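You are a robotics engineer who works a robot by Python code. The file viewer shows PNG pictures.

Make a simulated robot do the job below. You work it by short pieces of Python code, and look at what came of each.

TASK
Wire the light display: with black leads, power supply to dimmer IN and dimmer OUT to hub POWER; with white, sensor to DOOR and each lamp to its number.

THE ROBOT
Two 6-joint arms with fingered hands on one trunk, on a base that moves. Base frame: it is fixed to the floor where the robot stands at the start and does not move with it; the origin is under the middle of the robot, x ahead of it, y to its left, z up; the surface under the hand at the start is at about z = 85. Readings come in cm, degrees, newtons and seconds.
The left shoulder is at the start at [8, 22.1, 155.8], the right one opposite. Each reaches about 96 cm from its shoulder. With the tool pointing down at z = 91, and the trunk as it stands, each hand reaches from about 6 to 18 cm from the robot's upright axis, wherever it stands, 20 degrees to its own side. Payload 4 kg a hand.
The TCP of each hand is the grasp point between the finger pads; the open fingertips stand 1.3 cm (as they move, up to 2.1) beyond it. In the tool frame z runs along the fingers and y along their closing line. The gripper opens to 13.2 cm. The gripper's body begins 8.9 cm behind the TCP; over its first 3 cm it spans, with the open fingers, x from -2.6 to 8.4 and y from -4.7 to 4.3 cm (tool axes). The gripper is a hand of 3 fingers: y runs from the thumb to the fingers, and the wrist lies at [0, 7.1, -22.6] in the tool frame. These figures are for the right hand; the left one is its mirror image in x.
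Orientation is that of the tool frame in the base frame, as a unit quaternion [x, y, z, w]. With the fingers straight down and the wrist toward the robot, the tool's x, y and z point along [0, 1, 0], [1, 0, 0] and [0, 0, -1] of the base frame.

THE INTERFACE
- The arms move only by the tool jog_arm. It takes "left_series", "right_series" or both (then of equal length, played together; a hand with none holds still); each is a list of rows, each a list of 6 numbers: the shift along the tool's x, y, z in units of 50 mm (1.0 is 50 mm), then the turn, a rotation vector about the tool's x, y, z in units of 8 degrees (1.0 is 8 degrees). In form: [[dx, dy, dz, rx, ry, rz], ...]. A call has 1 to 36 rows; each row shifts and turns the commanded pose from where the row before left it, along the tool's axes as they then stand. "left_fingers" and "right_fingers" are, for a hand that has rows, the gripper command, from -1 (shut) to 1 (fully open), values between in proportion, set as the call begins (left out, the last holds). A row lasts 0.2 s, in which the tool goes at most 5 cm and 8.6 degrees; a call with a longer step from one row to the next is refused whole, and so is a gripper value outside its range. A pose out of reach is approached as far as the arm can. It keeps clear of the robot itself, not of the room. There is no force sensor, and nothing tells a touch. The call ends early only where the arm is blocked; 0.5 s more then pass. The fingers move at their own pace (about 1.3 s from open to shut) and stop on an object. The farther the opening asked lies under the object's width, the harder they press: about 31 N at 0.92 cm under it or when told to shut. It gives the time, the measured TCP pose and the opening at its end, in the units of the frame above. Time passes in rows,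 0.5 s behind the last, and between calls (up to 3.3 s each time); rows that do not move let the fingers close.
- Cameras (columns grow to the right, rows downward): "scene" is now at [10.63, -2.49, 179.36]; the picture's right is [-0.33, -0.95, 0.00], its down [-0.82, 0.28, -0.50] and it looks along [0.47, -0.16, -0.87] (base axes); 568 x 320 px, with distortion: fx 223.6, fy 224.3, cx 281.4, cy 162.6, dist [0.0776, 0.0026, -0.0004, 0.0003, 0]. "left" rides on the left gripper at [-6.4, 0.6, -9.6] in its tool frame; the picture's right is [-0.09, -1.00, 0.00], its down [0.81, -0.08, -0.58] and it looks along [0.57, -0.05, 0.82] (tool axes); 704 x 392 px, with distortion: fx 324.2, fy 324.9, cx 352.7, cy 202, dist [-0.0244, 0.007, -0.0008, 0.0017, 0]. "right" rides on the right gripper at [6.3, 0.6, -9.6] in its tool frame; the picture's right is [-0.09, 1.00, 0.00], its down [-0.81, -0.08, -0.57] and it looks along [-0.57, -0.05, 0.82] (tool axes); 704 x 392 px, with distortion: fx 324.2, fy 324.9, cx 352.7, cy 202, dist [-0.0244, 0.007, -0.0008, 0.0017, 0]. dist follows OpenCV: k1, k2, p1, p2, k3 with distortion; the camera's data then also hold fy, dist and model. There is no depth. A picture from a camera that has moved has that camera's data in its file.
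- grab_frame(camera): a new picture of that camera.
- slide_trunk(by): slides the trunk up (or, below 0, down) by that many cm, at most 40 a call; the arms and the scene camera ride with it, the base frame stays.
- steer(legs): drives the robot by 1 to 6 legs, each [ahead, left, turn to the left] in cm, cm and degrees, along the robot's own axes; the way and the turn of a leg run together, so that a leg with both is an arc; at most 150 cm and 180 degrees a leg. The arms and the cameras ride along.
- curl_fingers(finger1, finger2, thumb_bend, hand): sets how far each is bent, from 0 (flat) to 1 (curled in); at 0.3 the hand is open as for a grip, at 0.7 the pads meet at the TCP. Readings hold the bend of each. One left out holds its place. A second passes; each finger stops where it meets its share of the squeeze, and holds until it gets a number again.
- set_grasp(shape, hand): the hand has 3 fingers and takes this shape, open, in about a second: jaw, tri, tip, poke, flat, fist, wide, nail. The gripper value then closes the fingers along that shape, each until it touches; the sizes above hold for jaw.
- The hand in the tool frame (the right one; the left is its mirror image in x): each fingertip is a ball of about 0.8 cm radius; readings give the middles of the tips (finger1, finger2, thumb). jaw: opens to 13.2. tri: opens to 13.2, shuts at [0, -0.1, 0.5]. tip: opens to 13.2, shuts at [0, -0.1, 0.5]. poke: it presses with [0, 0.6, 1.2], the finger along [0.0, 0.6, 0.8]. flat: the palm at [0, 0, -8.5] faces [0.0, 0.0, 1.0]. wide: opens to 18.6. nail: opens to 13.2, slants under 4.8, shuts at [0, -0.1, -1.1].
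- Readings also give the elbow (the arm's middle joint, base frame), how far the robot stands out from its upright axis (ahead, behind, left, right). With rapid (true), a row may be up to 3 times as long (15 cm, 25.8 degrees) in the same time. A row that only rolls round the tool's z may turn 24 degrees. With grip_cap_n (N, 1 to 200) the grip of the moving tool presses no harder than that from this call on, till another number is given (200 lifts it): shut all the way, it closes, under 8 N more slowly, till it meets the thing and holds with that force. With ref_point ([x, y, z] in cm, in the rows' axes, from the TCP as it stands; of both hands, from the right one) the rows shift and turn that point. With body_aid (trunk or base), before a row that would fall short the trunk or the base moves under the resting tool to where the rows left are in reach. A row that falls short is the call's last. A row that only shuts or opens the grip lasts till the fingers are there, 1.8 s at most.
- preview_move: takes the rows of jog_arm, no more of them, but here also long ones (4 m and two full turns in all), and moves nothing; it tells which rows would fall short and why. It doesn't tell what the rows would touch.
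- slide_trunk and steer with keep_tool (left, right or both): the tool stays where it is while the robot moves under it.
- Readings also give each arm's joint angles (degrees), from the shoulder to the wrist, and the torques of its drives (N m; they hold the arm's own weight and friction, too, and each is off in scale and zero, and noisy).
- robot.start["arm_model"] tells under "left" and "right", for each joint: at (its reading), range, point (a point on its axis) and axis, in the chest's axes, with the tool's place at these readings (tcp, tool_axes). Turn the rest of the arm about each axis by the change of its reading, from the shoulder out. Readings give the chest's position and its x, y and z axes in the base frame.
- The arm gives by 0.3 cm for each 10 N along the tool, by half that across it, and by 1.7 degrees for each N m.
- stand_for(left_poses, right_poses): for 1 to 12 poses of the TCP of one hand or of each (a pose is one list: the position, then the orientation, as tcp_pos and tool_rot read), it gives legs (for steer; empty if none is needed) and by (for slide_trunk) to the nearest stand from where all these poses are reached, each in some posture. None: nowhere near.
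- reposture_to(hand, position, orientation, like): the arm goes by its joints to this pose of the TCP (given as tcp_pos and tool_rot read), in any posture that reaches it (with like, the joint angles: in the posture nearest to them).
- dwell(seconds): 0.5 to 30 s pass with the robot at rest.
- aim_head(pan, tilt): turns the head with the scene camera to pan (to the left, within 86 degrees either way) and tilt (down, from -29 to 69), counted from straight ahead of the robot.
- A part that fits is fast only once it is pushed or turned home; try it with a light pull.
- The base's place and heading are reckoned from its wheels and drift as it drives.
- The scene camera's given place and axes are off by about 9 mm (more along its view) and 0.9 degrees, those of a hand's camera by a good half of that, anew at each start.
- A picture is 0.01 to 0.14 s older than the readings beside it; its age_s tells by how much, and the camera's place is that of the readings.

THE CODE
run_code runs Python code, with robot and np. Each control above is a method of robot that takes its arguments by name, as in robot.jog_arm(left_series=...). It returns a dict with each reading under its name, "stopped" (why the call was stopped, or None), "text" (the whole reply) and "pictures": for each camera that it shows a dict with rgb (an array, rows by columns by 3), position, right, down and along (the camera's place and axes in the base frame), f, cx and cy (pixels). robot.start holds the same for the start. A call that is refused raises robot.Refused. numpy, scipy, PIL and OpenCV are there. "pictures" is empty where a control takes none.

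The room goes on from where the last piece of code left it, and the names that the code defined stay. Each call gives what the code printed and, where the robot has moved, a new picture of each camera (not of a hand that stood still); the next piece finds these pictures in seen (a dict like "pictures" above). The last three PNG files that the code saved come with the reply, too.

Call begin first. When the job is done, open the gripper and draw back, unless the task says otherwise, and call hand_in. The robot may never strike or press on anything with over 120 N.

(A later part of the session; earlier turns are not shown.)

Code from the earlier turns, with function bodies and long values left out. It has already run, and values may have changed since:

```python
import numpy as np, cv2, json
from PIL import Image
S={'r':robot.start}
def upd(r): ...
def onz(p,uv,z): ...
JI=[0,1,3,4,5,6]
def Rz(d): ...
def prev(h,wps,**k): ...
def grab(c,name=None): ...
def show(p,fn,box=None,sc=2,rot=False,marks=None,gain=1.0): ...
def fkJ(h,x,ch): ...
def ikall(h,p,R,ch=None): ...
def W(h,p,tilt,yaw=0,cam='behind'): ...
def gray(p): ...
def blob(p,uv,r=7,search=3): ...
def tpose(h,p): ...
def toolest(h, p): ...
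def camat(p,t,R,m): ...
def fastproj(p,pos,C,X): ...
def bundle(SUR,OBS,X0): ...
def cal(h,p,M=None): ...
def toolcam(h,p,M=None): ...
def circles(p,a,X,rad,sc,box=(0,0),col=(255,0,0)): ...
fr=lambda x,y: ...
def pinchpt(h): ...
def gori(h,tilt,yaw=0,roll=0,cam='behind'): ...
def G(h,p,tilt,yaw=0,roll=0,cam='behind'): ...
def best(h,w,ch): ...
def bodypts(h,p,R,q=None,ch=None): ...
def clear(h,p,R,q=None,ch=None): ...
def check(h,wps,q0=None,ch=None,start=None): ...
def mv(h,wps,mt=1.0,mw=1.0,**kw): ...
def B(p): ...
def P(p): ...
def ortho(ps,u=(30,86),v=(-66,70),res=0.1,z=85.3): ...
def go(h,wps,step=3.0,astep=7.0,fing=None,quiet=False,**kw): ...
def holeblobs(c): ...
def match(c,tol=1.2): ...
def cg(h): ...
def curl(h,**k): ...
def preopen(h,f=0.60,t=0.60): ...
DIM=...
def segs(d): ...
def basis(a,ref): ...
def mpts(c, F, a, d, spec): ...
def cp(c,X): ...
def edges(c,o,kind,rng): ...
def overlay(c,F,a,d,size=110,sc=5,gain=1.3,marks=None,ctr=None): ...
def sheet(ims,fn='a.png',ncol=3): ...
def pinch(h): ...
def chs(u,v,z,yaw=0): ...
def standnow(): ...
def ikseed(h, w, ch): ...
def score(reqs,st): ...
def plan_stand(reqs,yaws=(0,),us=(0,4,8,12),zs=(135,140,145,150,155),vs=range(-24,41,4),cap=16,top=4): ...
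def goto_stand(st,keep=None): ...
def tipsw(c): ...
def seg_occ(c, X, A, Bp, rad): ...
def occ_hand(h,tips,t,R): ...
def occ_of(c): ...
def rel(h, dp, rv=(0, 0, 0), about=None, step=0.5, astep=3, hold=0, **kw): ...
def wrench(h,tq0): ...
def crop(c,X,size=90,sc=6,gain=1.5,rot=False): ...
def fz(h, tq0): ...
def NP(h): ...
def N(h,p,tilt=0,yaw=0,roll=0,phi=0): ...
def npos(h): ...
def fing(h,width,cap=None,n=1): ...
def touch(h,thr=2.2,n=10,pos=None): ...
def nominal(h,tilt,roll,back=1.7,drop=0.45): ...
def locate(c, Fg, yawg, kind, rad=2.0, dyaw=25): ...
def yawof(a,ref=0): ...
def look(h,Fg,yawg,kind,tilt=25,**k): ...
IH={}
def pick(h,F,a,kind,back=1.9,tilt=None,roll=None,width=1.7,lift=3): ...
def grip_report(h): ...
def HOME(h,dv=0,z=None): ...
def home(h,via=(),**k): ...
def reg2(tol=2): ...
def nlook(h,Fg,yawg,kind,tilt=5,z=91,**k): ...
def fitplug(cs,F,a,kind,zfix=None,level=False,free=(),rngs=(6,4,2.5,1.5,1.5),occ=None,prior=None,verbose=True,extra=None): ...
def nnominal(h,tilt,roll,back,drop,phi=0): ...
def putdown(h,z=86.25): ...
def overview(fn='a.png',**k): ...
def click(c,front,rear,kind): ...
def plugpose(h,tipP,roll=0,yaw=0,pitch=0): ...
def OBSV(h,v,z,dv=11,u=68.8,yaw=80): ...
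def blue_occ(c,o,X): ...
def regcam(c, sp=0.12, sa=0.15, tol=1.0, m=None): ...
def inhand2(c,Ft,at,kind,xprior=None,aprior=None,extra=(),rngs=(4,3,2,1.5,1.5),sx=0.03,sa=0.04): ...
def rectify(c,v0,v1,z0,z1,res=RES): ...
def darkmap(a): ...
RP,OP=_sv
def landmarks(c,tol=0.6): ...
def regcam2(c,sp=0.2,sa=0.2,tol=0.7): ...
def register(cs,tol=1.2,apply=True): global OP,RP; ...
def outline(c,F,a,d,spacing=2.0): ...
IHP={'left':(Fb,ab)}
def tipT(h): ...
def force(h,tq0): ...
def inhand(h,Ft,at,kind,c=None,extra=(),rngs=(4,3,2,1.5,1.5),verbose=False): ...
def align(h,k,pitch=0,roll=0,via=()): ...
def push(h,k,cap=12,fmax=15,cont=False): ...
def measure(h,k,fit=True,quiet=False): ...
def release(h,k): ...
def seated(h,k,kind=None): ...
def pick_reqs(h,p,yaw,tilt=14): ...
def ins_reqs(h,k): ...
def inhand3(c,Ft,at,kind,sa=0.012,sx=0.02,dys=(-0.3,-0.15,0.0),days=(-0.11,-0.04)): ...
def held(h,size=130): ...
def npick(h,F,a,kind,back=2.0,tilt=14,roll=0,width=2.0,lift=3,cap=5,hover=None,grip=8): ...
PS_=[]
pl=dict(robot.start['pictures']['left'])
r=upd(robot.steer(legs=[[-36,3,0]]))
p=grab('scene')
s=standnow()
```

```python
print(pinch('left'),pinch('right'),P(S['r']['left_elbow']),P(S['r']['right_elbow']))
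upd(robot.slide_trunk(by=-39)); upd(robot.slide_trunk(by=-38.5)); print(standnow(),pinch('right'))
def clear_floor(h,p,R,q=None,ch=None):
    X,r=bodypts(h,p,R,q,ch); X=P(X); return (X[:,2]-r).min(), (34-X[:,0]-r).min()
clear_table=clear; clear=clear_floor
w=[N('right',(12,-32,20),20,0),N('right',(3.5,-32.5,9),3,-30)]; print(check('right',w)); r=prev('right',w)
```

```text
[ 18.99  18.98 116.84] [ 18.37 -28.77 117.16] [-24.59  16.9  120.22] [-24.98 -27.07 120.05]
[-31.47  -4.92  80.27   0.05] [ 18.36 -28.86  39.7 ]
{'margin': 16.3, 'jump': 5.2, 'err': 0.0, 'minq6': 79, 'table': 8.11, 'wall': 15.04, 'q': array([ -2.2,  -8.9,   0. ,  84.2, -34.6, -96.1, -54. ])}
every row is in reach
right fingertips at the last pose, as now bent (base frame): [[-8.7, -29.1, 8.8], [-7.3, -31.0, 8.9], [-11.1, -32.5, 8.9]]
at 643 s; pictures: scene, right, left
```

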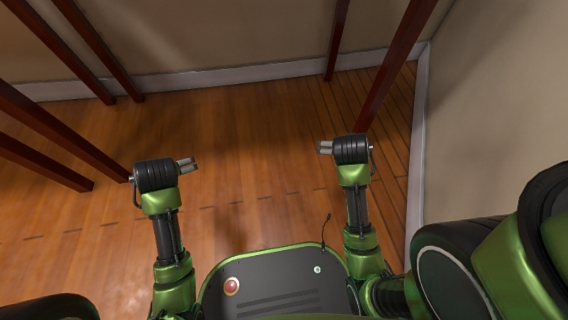

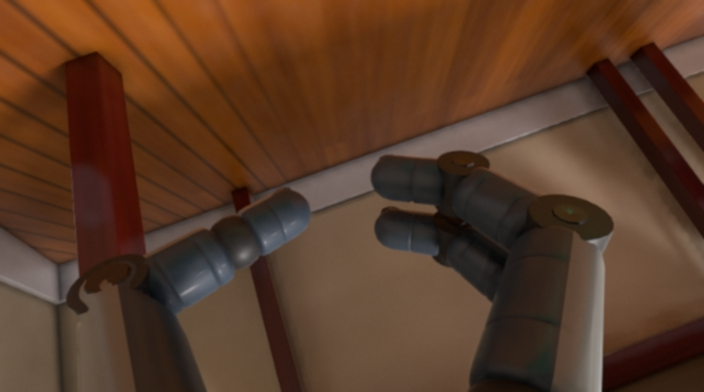

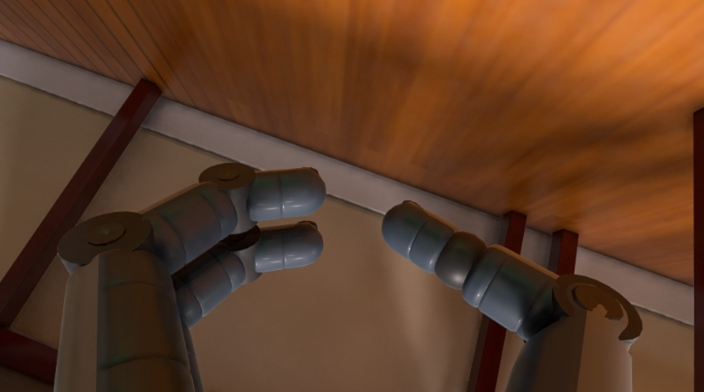

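```python
p=grab('scene'); X=P(onz(p,[(329.5,213.5),(327,220)],0.6)); print(X)
g=X[0]; mv('right',[N('right',(g[0]+6,g[1],20),15,0),N('right',(g[0]+0.5,g[1],9),0,-25)],step=2)
c=cg('right'); show(c,'a.png',box=(200,0,520,260),sc=4,gain=1.5,marks=cp(c,B(g)))
```

```text
[[  6.3  -34.05   0.6 ]
 [  3.57 -32.05   0.6 ]]
right pinch at [  6.34 -33.7    7.26] err [ 0.08  0.1  -0.17] ang 0.2 q [1, -4, 0, 79, -36, -94, -62]
at 648 s; pictures: scene, right, a.png
```

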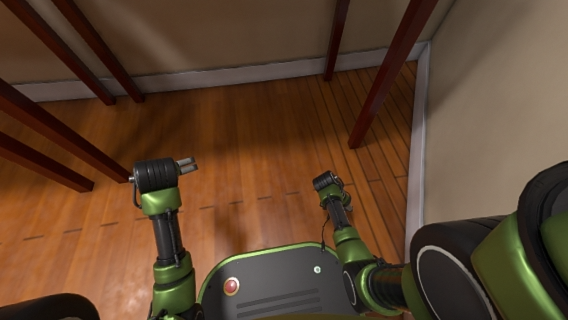

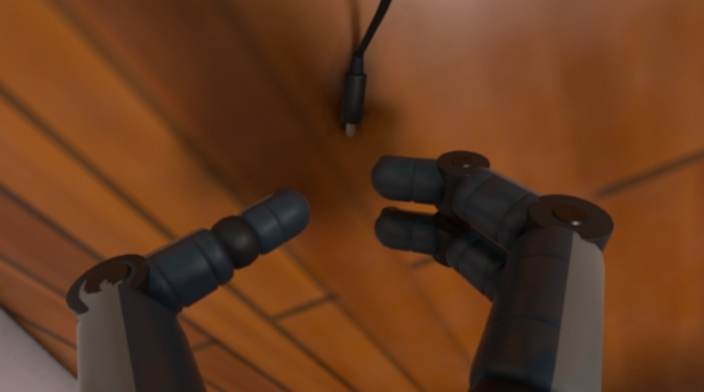

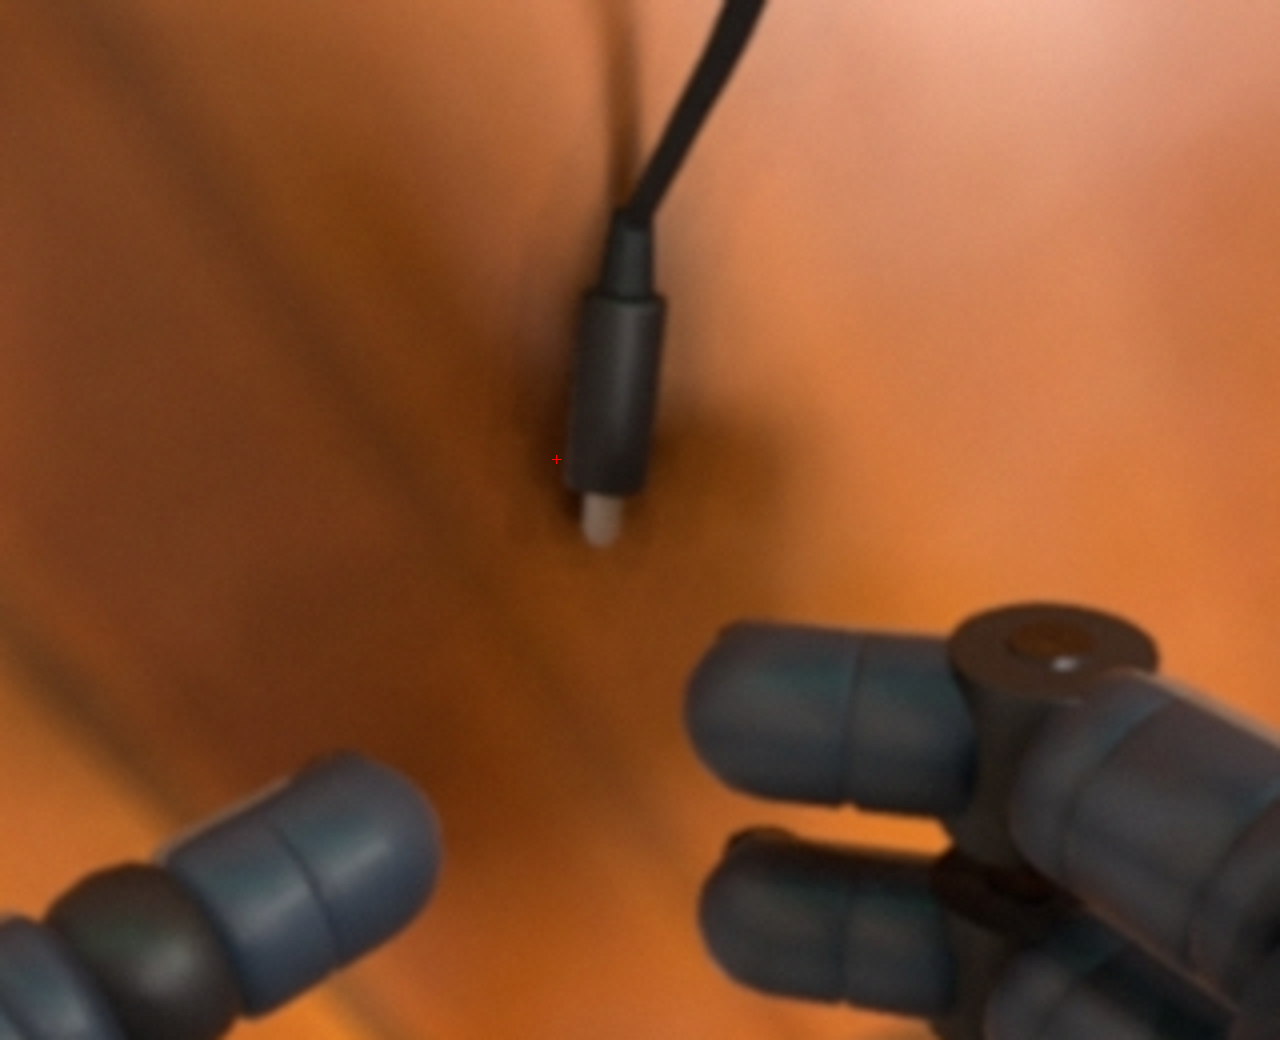

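```python
F0=onz(c,(351,119),0.65)[0];R0=onz(c,(356,74),0.65)[0]
F,a,_=fitplug([c],F0,F0-R0,'b',level=True,zfix=0.65,rngs=(5,3,2,1.5)); y=yawof(a); g=P(F-a*1.3)
mv('right',[N('right',(g[0]-0.5,g[1],4),0,y)],step=1.5); c2=cg('right')
F,a,_=fitplug([c,c2],F,a,'b',occ=blue_occ,rngs=(6,4,3,2,1.5)); print(P(F),a@RP)
ims=[overlay(cc,F,a,DIM['b'],gain=2) for cc in (c,c2)]; sheet(ims)
```

```text
fit inliers [(60, 99)] bias [-0.01] 
right pinch at [  4.86 -32.27   2.41] err [ 0.01  0.22 -0.02] ang 0.2 q [0, -1, 0, 67, -32, -92, -48]
fit inliers [(60, 99), (19, 108)] bias [ 0.2  -0.16] 
[  7.   -33.66   0.27] [ 0.82 -0.58 -0.02]
at 649 s; pictures: scene, right, a.png
```

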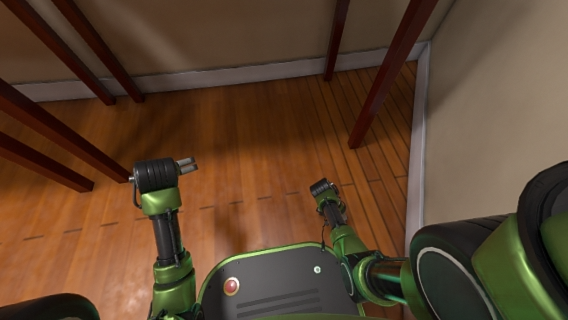

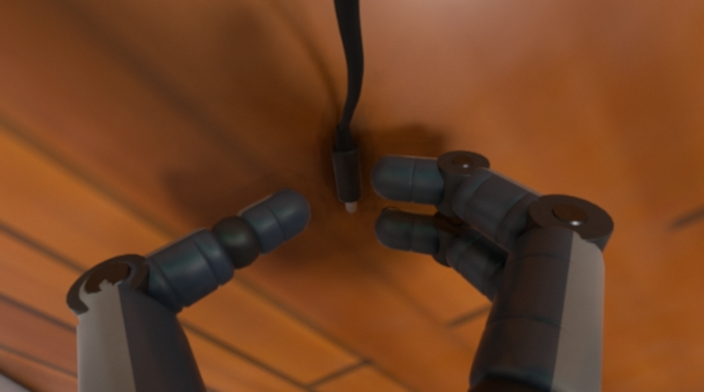

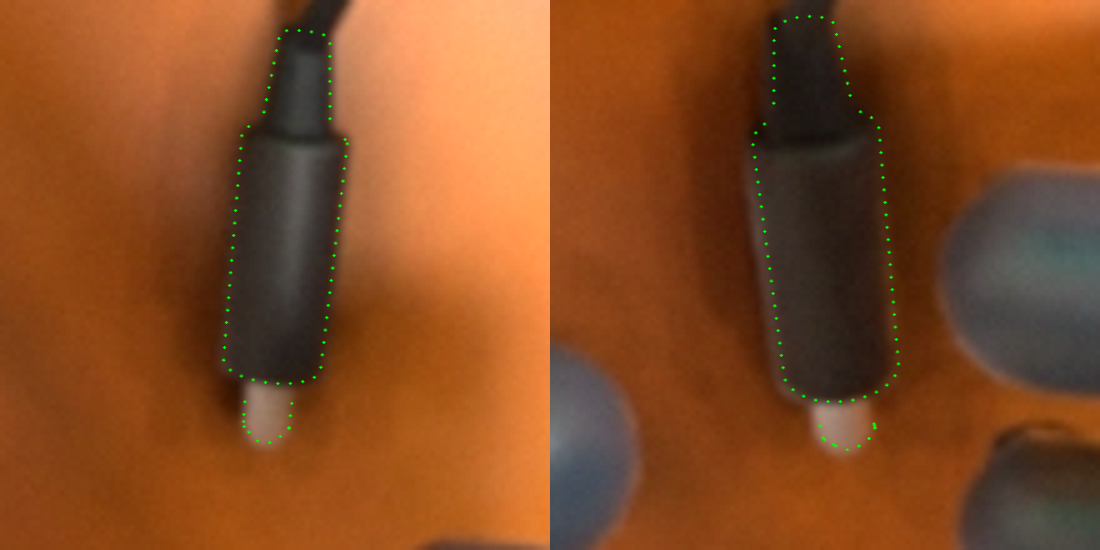

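```python
F,a,_=fitplug([c2],onz(c2,(348,195),0.65)[0],a*[1,1,0],'b',level=True,zfix=0.65,occ=blue_occ,rngs=(3,2,1.5)); g=P(F-a*1.3); y=yawof(a); print(g,y)
mv('right',[N('right',(g[0],g[1],1.7),0,y)],step=0.7,mt=0); touch('right',pos=npos,n=14)
c3=cg('right'); zt=P(c3['t']+c3['R']@NP('right'))[2]; F,a,_=fitplug([c3],F,a,'b',level=True,zfix=zt-0.28,occ=blue_occ,rngs=(4,3,2,1.5)); Ft=c3['R'].T@(F-c3['t']); print(Ft)
ims=[overlay(c3,F,a,DIM['b'],gain=2,size=130,sc=4)]
e=P(F-a*1.3)-P(c3['t']+c3['R']@NP('right'))
if np.hypot(e[0],e[1])>0.15: rel('right',(0,0,0.3)); rel('right',(e[0],e[1],0)); rel('right',(0,0,-0.3))
fing('right',0,cap=5); rel('right',(0,0,4),step=0.8); fing('right',0,cap=14); c=cg('right')
Ft,at,Fw,aw=inhand3(c,np.array([-1.3,-0.1,-0.8]),np.array([-1,0,0.]),'b',sa=0.04,sx=0.1,days=(-0.04,0.04)); IH['right']=(Ft,at,'b'); IHP['right']=(Ft,at); print(Ft,at,S['r']['right_fingertips'])
ims.append(overlay(c,Fw,aw,DIM['b'],gain=2,size=130,sc=4)); sheet(ims)
```

```text
fit inliers [(35, 109)] bias [-0.18] 
[  5.71 -32.77   0.65] -35.51960477164715
right pinch at [  5.25 -32.6    0.17] err [ 0.03 -0.17  0.04] ang 0.3 q [0, 2, 0, 59, -32, -88, -46]
touch 9 [  5.75 -33.05   0.81] 3.6
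fit inliers [(43, 135)] bias [-0.21] 
[-1.2   0.15 -0.84]
[-1.44 -0.41 -0.65] [-1.    0.01  0.  ] [[1.22, 0.82, -1.12], [-1.21, 0.78, -1.1], [0.0, -1.46, -1.3]]
at 662 s; pictures: scene, right, a.png
```

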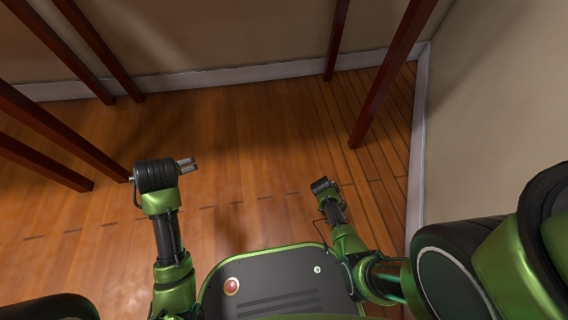

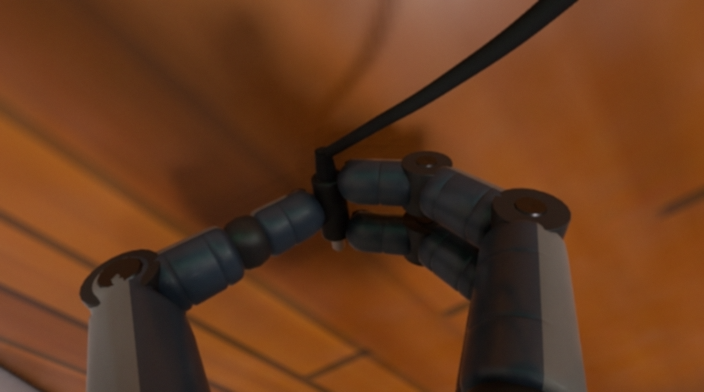

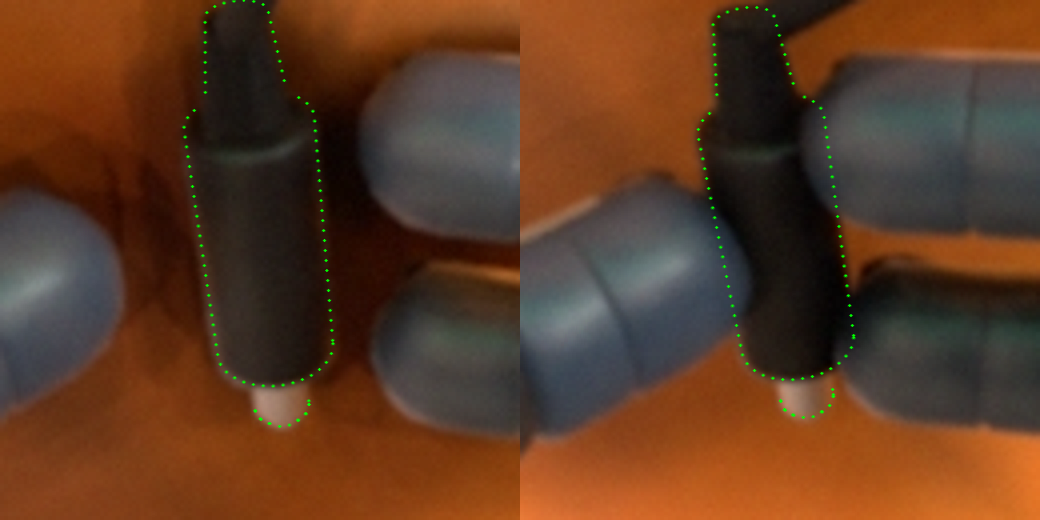

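```python
w=[N('right',(8,-31,15),10,-10),N('right',(10,-28,30),25,10)]; print(check('right',w)); mv('right',w,step=1.0,astep=3); ims=[held('right')]
upd(robot.slide_trunk(by=10)); ims.append(held('right')); p=grab('scene'); ims.append(show(p,None,box=(270,150,390,270),sc=4,gain=1.4)); sheet(ims)
```

```text
{'margin': 20.8, 'jump': 7.6, 'err': 0.0, 'minq6': 83, 'table': 6.43, 'wall': 19.14, 'q': array([-10.3, -20.8,   0. , 126.2, -40.4, -83. , -83.7])}
right pinch at [ 10.06 -27.91  28.16] err [-0.06  0.06 -0.16] ang 0.5 q [-11, -21, 0, 126, -41, -84, -82]
held [-1.44 -0.42 -0.62] [-1.    0.01  0.03] [(48, 127)] tips [[1.24, 0.73, -1.12], [-1.21, 0.78, -1.1], [0.0, -1.46, -1.3]]
held [-1.43 -0.41 -0.64] [-1.    0.01  0.02] [(70, 129)] tips [[1.24, 0.73, -1.12], [-1.21, 0.78, -1.1], [0.0, -1.46, -1.3]]
at 670 s; pictures: scene, right, left, a.png
```

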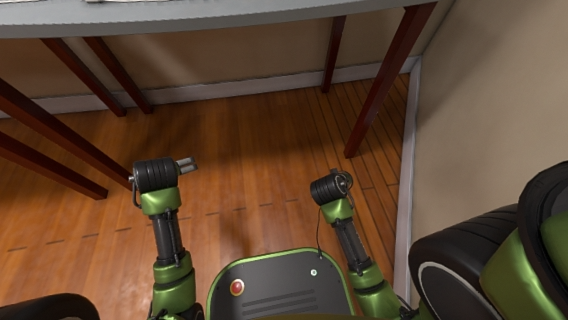

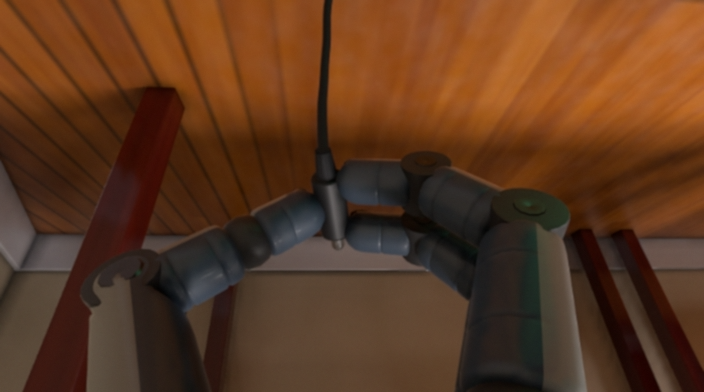

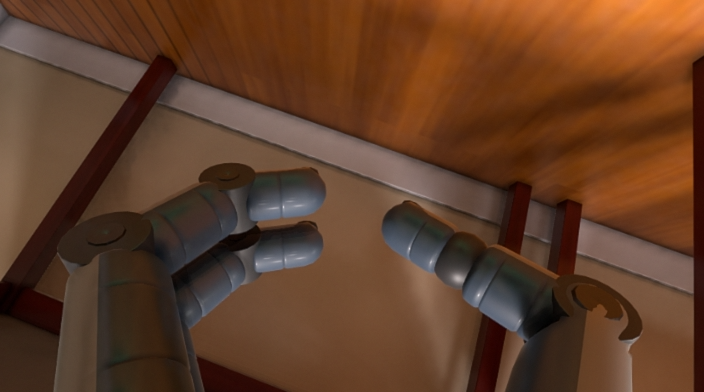

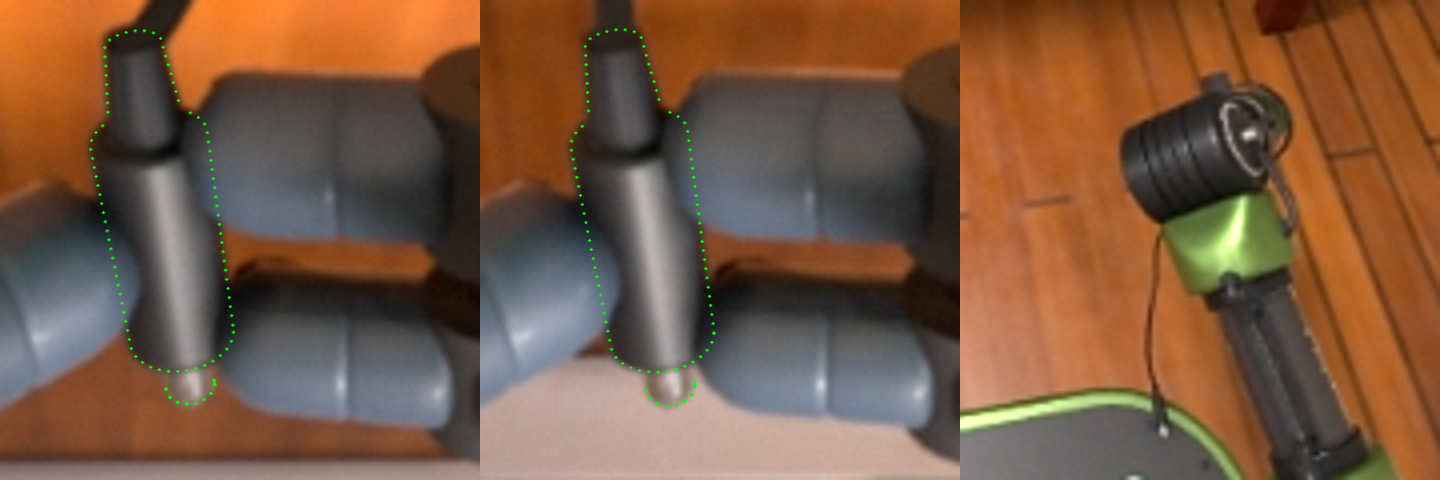

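```python
import time, inspect
r=S['r']
print({k:(v if k not in('pictures','text') else None) for k,v in r.items()})
print(standnow(), npos('right'), npos('left'))
```

```text
{'stopped': None, 'text': None, 'time': 669.3, 'left_tcp_pos': [24.19, 10.56, 49.98], 'left_tool_rot': [0.932, -0.13, 0.28, 0.189], 'left_width': 1.96, 'left_shape': 'nail', 'left_bend': [0.7, 0.7, 0.49], 'left_fingertips': [[-1.24, 1.73, -1.1], [1.18, 1.93, -1.11], [-0.04, -1.92, -1.16]], 'left_joint angles': [0.2, -6.9, 0.0, 132.6, -26.7, -94.7, -81.0], 'left_joint torques': [0.12, 7.34, -0.76, 7.06, -0.26, 0.53, 0.06], 'left_elbow': [-16.94, 24.94, 52.43], 'right_tcp_pos': [-1.43, -29.63, 38.73], 'right_tool_rot': [0.106, 0.971, -0.025, 0.215], 'right_width': 0.76, 'right_shape': 'nail', 'right_bend': [0.75, 0.75, 0.52], 'right_fingertips': [[1.24, 0.73, -1.12], [-1.21, 0.78, -1.1], [0.0, -1.46, -1.3]], 'right_joint angles': [-11.5, -21.3, 0.0, 126.6, -41.4, -83.8, -82.2], 'right_joint torques': [0.44, 0.69, 0.07, 9.46, -0.41, 0.4, -0.07], 'right_elbow': [-42.61, -14.06, 53.89], 'trunk travel left (down, up)': [-15.6, 68.4], 'robot x, y, heading': [-31.93, 7.22, -22.0], 'stands out': [52.3, 29.0, 32.4, 30.5], 'chest position': [-31.74, 7.18, 90.19], 'chest axes': [[0.9271, -0.3749, -0.0011], [0.3749, 0.9271, 0.0], [0.001, -0.0004, 1.0]], 'head pan, tilt': [-10.1, 60.0], 'pictures': None, 'arm_model': {'left': {'at': [-15.84, 75.4, 0.0, 0.62, 11.06, -114.26, 16.92], 'range': [[-107.0, 107.0], [-66.0, 124.0], [0.0, 0.0], [2.0, 147.0], [-164.0, 164.0], [-115.0, 115.0], [-172.0, 172.0]], 'point': [[7.34, 22.18, 10.39], [7.38, 22.17, 0.03], [17.87, 19.2, -2.76], [43.23, 12.01, -5.6], [52.59, 9.35, -11.89], [74.33, 3.19, -17.41], [69.88, 3.18, -22.82]], 'axis': [[-0.004, 0.0006, 1.0], [-0.2729, -0.962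, -0.0005], [0.0, 0.0, 0.0], [-0.2729, -0.962, -0.0005], [-0.9345, 0.265, 0.2376], [-0.224, -0.9567, 0.1859], [0.6362, 0.0009, 0.7715]], 'slides': [False, False, False, False, False, False, False], 'tcp': [67.45, 3.17, -40.04], 'tool_axes': [[-0.0005, 1.0, -0.0007], [1.0, 0.0005, 0.0086], [0.0086, -0.0007, -1.0]]}, 'right': {'at': [0.0, 38.66, 0.0, 37.5, 0.01, -116.02, -0.01], 'range': [[-107.0, 107.0], [-66.0, 124.0], [0.0, 0.0], [2.0, 147.0], [-164.0, 164.0], [-115.0, 115.0], [-172.0, 172.0]], 'point': [[7.34, -21.99, 10.42], [7.38, -21.99, 0.06], [14.44, -22.0, -8.7], [33.88, -22.01, -26.75], [43.62, -22.01, -33.01], [66.22, -22.02, -38.49], [61.76, -22.02, -43.88]], 'axis': [[0.004, -0.0006, -1.0], [-0.0001, -1.0, 0.0006], [0.0, 0.0, 0.0], [-0.0001, -1.0, 0.0006], [0.9719, -0.0002, -0.2354], [-0.0001, -1.0, 0.0005], [-0.6378, -0.0003, -0.7702]], 'slides': [False, False, False, False, False, False, False], 'tcp': [59.3, -22.03, -61.09], 'tool_axes': [[0.0, 1.0, -0.0004], [1.0, 0.0, 0.0065], [0.0065, -0.0004, -1.0]]}}, "right joints allow a turn about the tool's z of": [50.0, -70.0], 'taken': '', "left joints allow a turn about the tool's z of": [80.0, -30.0], 'left hand out of reach, approached as far as the arm can': 'row 14 (row 14: joint 6 at its end (1 is at the shoulder); short by 0.7 cm and 5.0 degrees)'}
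[-31.47  -5.1   90.19   0.05] [  9.99 -27.94  39.75] [18.42 19.32 50.83]
at 670 s; pictures: none, as the robot has not moved
```

```python
upd(robot.slide_trunk(by=15))
print(standnow(), npos('right'), npos('left'), S['r']['right_width'])
```

```text
[-31.47  -5.02 105.26   0.05] [ 10.07 -27.91  54.82] [18.42 19.23 65.9 ] 0.76
at 672 s; pictures: scene, right, left
```

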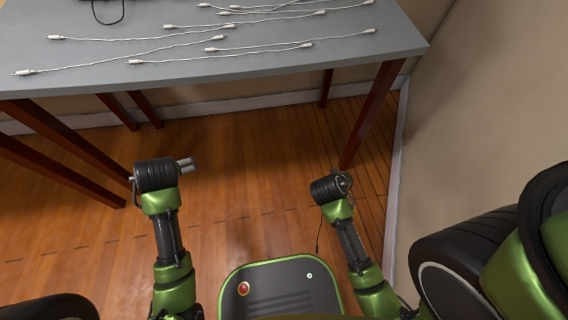

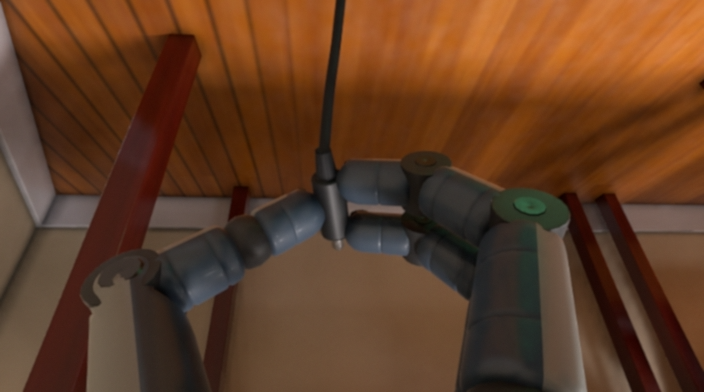

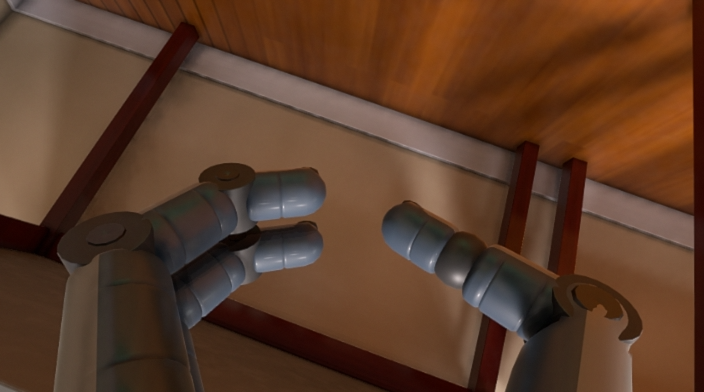

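```python
upd(robot.slide_trunk(by=25))
print(standnow(), npos('right'), npos('left'), S['r']['right_width'])
upd(robot.slide_trunk(by=20))
print(standnow(), npos('right'), npos('left'), S['r']['right_width'])
```

```text
[-31.44  -4.99 130.07   0.05] [ 10.01 -27.93  79.8 ] [18.39 19.26 90.92] 0.69
[-31.47  -5.05 150.06   0.05] [ 10.06 -27.96  99.82] [ 18.47  19.32 110.81] 0.72
at 679 s; pictures: scene, right, left
```

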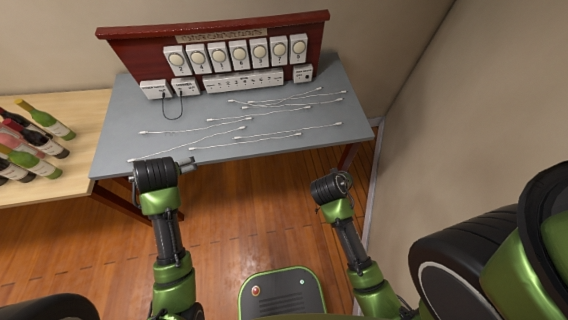

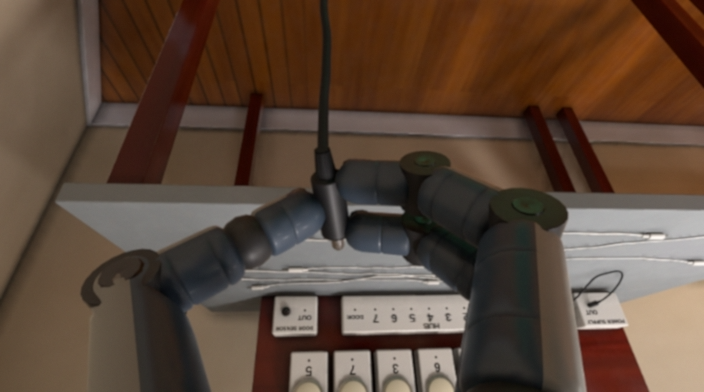

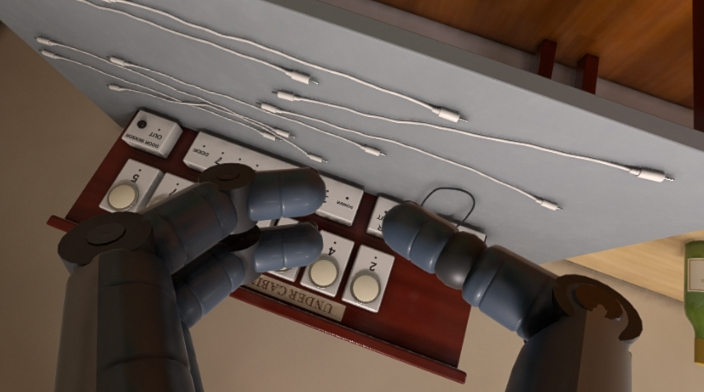

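```python
clear=clear_table
print(held('right').shape if hasattr(held,'shape') else '')
for p,t,y in [((12,-28,126),25,10),((15,-28,126),25,10),((20,-28,126),25,10),((20,-25,126),35,10),((22,-28,126),40,15),((25,-28,126),25,10)]:
    print(p,t,y,check('right',[N('right',p,t,y)]))
reqs=[('right',N('right',(70,14,124),25,0)),('right',N('right',(62,18,104),15,0)),('right',N('right',(70,23,86.5),3,0))]+ins_reqs('right','DO')+ins_reqs('right','HP')
st=plan_stand(reqs,zs=(145,150,155,158),vs=range(16,40,4))
```

```text
(12, -28, 126) 25 10 {'margin': -8.6, 'jump': 5.9, 'err': 0.0, 'minq6': 88, 'table': 99.0, 'wall': 64.34, 'q': array([  -9.7,   12.1,    0. ,  148.9,  -50.3, -123.6, -123.9])}
(15, -28, 126) 25 10 {'margin': -6.8, 'jump': 5.7, 'err': 0.0, 'minq6': 88, 'table': 99.0, 'wall': 63.15, 'q': array([  -8.7,   14.9,    0. ,  143.9,  -48.4, -121.8, -122. ])}
(20, -28, 126) 25 10 {'margin': -3.7, 'jump': 5.0, 'err': 0.0, 'minq6': 87, 'table': 99.0, 'wall': 59.48, 'q': array([  -7.5,   19.6,    0. ,  135.1,  -45.6, -118.7, -119. ])}
(20, -25, 126) 35 10 {'margin': 2.7, 'jump': 4.6, 'err': 0.0, 'minq6': 87, 'table': 99.0, 'wall': 59.55, 'q': array([ -12.6,   13.9,    0. ,  139.4,  -45.7, -112.3, -108.2])}
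(22, -28, 126) 40 15 {'margin': 7.1, 'jump': 4.3, 'err': 0.0, 'minq6': 85, 'table': 99.0, 'wall': 58.26, 'q': array([  -4.3,   11.6,    0. ,  139.8,  -33.7, -103.2, -108.3])}
(25, -28, 126) 25 10 {'margin': -0.2, 'jump': 4.6, 'err': 0.0, 'minq6': 87, 'table': 99.0, 'wall': 55.58, 'q': array([  -6.5,   24.3,    0. ,  126. ,  -43.4, -115.2, -115.9])}
now [-31.47  -5.05 150.06   0.05] -50 [(4, (12, 36, 155, 0)), (1, (8, 36, 150, 0)), (1, (12, 32, 155, 0)), (0, (4, 36, 145, 0))]
at 679 s; pictures: none, as the robot has not moved
```

```python
upd(robot.slide_trunk(by=6))
w=[N('right',(16,-28,116),38,12),N('right',(21,-26,129),48,15)]
print(check('right',w))
mv('right',w,step=1.5,astep=3)
print(check('left',[HOME('left',z=112)]))
sheet([held('right')],'a.png',1)
```

```text
{'margin': 5.4, 'jump': 3.4, 'err': 0.0, 'minq6': 81, 'table': 99.0, 'wall': 59.71, 'q': array([ -7.7,   0.2,   0. , 141.6, -34.4, -90.3, -96. ])}
right pinch at [ 21.62 -25.94 127.39] err [-0.12 -0.14 -0.11] ang 0.3 q [-8, -1, 0, 143, -34, -90, -96]
{'margin': 16.6, 'jump': 3.4, 'err': 0.0, 'minq6': 88, 'table': 99.0, 'wall': 58.23, 'q': array([  0.4,  -9.7,   0. , 128.7, -26.5, -88.4, -78.2])}
held [-1.44 -0.43 -0.62] [-1.    0.01  0.02] [(58, 128)] tips [[1.24, 0.73, -1.12], [-1.21, 0.78, -1.1], [0.0, -1.46, -1.3]]
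at 690 s; pictures: scene, right, left, a.png
```

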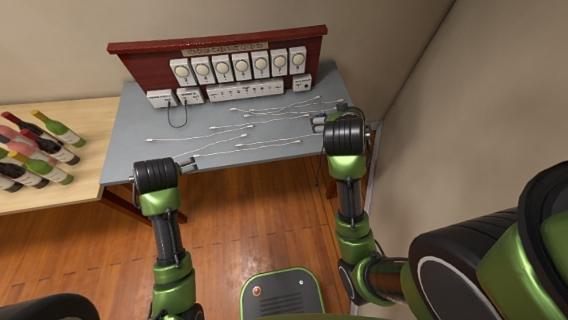

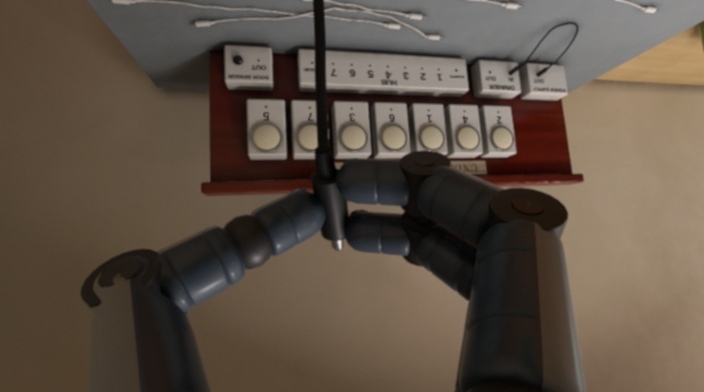

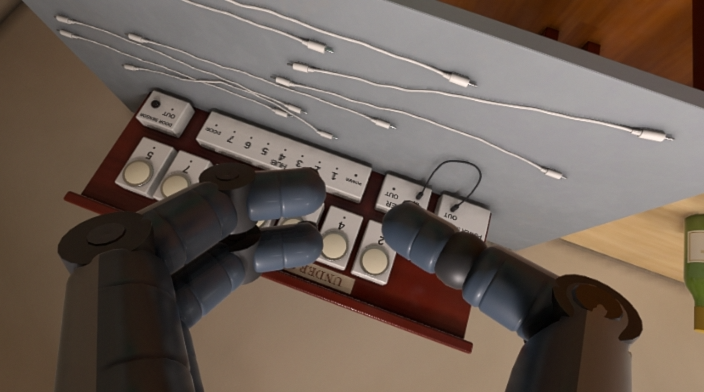

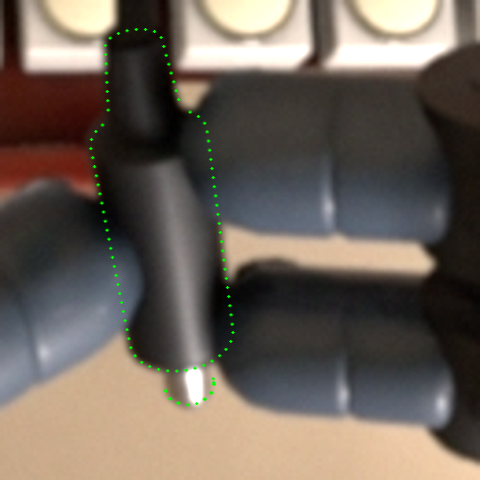

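```python
mv('left',[HOME('left',z=114)],quiet=True)
goto_stand((2,32,156,0))
upd(robot.aim_head(pan=0,tilt=52))
```

```text
stand [  2.67  31.86 156.19   0.12] [54.6, 29.0, 32.8, 30.0]
at 700 s; pictures: scene, right, left
```

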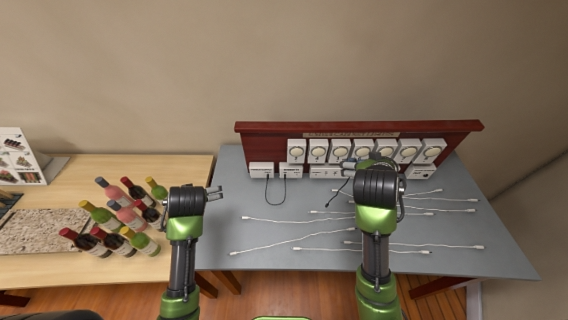

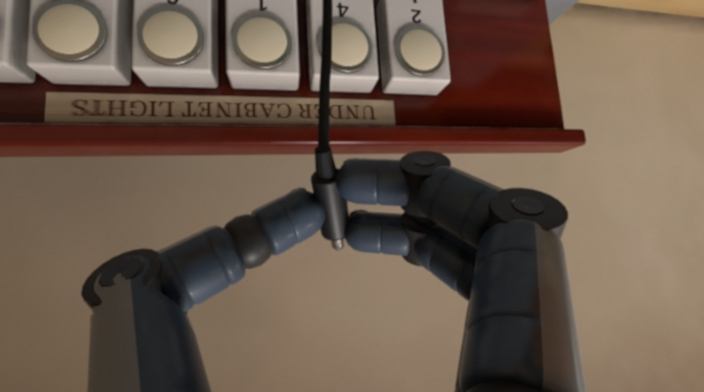

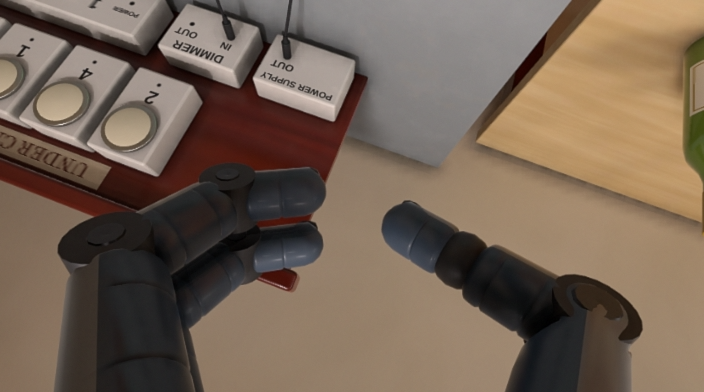

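```python
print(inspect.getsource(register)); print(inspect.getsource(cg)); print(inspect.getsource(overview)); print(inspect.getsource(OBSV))
o0=OP.copy()
try: reg2(4)
except Exception as e: print(e)
print(OP-o0, standnow(), npos('right'))
c=cg('scene')
sheet([crop(c,(335,190),90,5)] ,'a.png',1) if False else None
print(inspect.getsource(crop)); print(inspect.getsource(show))
```

```text
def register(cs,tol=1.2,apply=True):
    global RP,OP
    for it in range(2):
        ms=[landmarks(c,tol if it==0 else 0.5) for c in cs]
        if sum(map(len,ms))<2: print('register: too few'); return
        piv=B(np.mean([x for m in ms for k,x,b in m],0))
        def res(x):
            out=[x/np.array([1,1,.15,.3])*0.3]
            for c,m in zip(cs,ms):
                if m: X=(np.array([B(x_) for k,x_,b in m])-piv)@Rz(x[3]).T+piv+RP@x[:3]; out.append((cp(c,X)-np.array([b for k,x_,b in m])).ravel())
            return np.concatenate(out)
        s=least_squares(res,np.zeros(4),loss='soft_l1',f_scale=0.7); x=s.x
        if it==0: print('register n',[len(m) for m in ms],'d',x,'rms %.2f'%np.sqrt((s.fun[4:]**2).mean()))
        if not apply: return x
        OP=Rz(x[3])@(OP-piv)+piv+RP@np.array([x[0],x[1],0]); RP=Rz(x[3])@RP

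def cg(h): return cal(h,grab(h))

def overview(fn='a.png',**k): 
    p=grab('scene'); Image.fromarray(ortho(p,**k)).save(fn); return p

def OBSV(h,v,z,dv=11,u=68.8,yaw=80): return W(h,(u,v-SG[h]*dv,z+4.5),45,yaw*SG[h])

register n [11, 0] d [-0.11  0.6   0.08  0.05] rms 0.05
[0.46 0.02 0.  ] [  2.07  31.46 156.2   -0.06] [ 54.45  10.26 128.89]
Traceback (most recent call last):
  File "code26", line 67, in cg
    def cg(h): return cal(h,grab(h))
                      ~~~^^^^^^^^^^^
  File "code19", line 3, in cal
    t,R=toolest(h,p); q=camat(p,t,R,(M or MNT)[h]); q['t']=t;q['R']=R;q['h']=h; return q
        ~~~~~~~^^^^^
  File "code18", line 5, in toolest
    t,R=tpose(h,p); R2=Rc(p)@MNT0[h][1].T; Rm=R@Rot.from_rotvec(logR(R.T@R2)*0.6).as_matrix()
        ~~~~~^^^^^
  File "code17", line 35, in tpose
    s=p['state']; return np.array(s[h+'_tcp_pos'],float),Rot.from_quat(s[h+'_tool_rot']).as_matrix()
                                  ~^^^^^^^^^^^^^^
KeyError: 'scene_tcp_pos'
at 704 s; pictures: none, as the robot has not moved
```

```python
goto_stand((10,34,156,0)); reg2(2)
w=[N('right',(72,16,125),45,5)]
print(check('right',w+[N('right',(71,16,118),40,5),N('right',(62,17,110),35,5),N('right',(60,20,100),20,0),N('right',(68,24,87),4,0)]))
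mv('right',w,step=1.0,astep=3)
p=grab('scene'); Image.fromarray(p['rgb'][110:270,240:440]).resize((1000,800),Image.LANCZOS).save('a.png')
```

```text
stand [  9.7   34.11 156.28   0.05] [54.1, 29.0, 32.6, 30.2]
register n [13, 0] d [-0.47  0.13  0.02  0.04] rms 0.07
{'margin': 9.0, 'jump': 20.3, 'err': 0.0, 'minq6': 80, 'table': 1.11, 'wall': 4.3, 'q': array([-21.4,  32.6,   0. ,  31. , -38.8, -80.1, -54.6])}
right pinch at [ 72.88  16.26 123.44] err [ 0.2   0.21 -0.03] ang 0.6 q [-14, 12, 0, 120, -46, -92, -83]
at 714 s; pictures: scene, right, left, a.png
```

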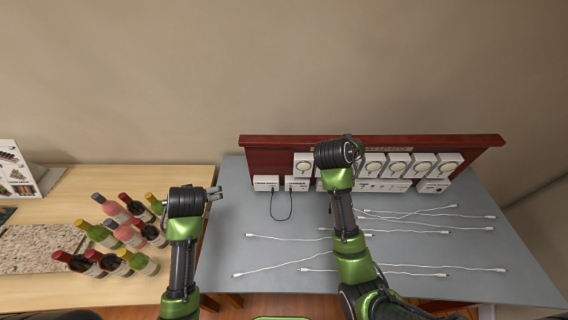

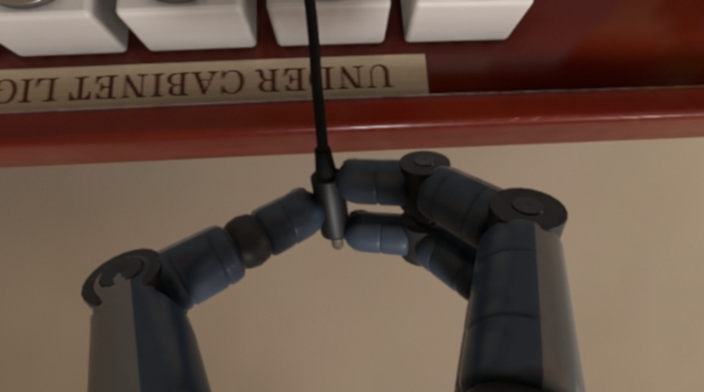

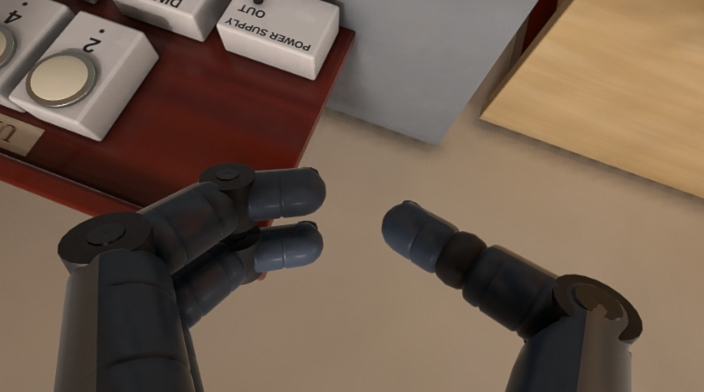

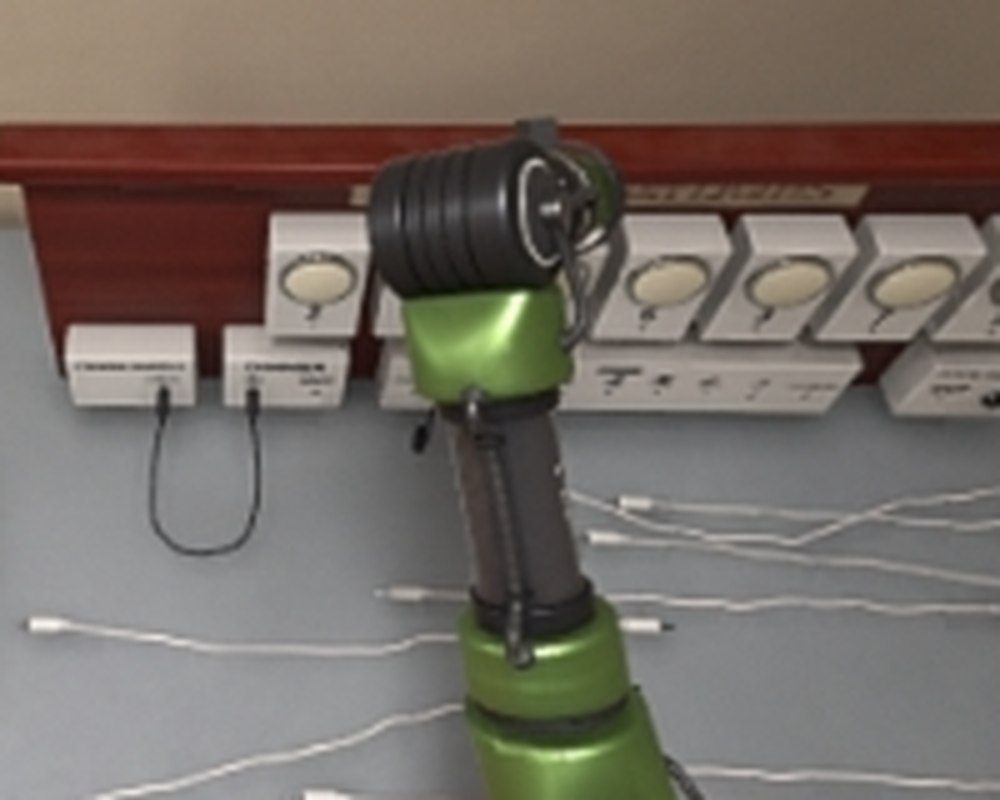

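```python
mv('right',[N('right',(72,16,119),42,5),N('right',(67,16.5,114),38,5),N('right',(61,17,107),30,5)],step=1.0,astep=3)
p=grab('scene'); Image.fromarray(p['rgb'][130:290,240:440]).resize((1000,800),Image.LANCZOS).save('a.png')
```

```text
right pinch at [ 61.36  16.94 105.24] err [ 0.09 -0.09 -0.1 ] ang 0.4 q [-20, -6, 0, 114, -46, -90, -72]
at 723 s; pictures: scene, right, a.png
```

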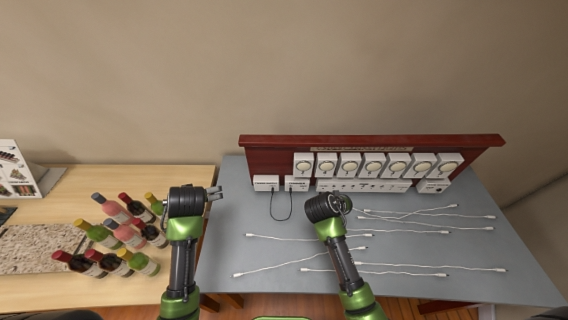

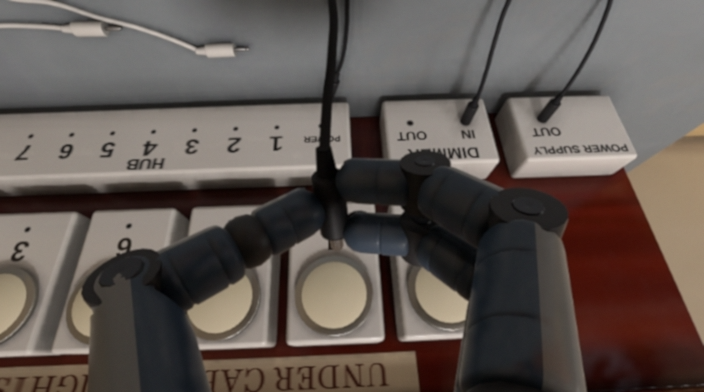

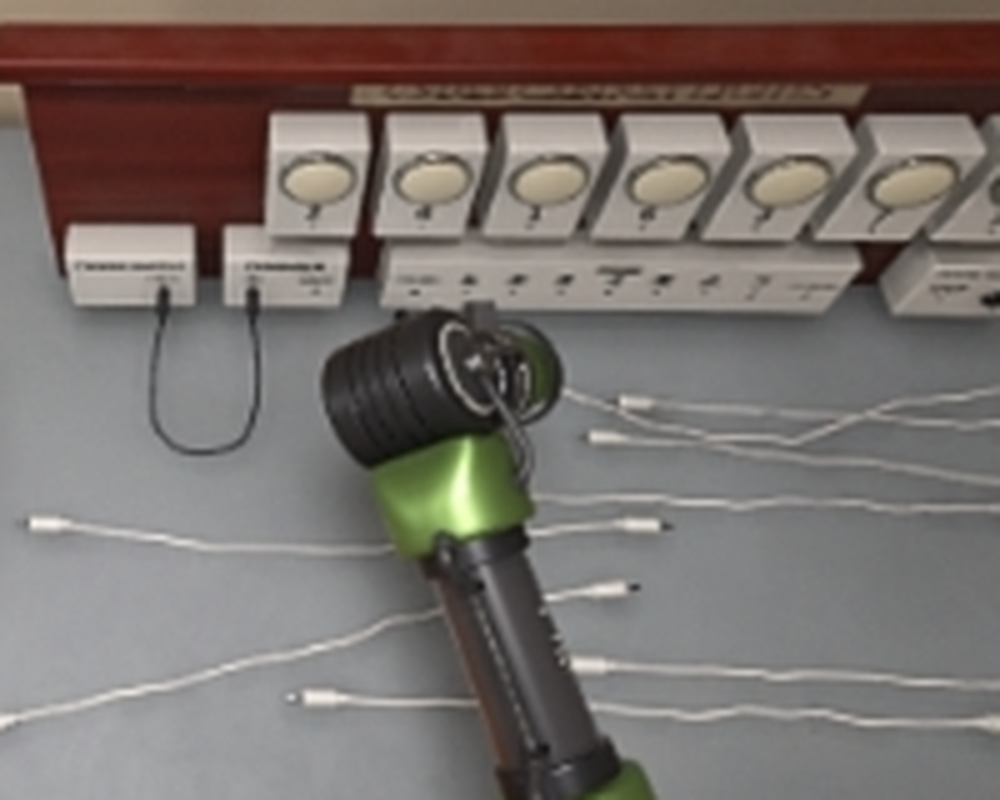

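```python
w=[N('right',(54,19,104),28,5),N('right',(56,22,100),20,3)]
print(check('right',w))
mv('right',w,step=1.0,astep=3)
```

```text
{'margin': 16.0, 'jump': 6.8, 'err': 0.0, 'minq6': 91, 'table': 13.78, 'wall': 16.31, 'q': array([-28.8,  -5.1,   0. , 104. , -44.4, -99. , -64.1])}
right pinch at [55.98 22.07 98.28] err [ 0.01  0.07 -0.04] ang 0.3 q [-29, -6, 0, 105, -45, -99, -64]
at 726 s; pictures: scene, right
```

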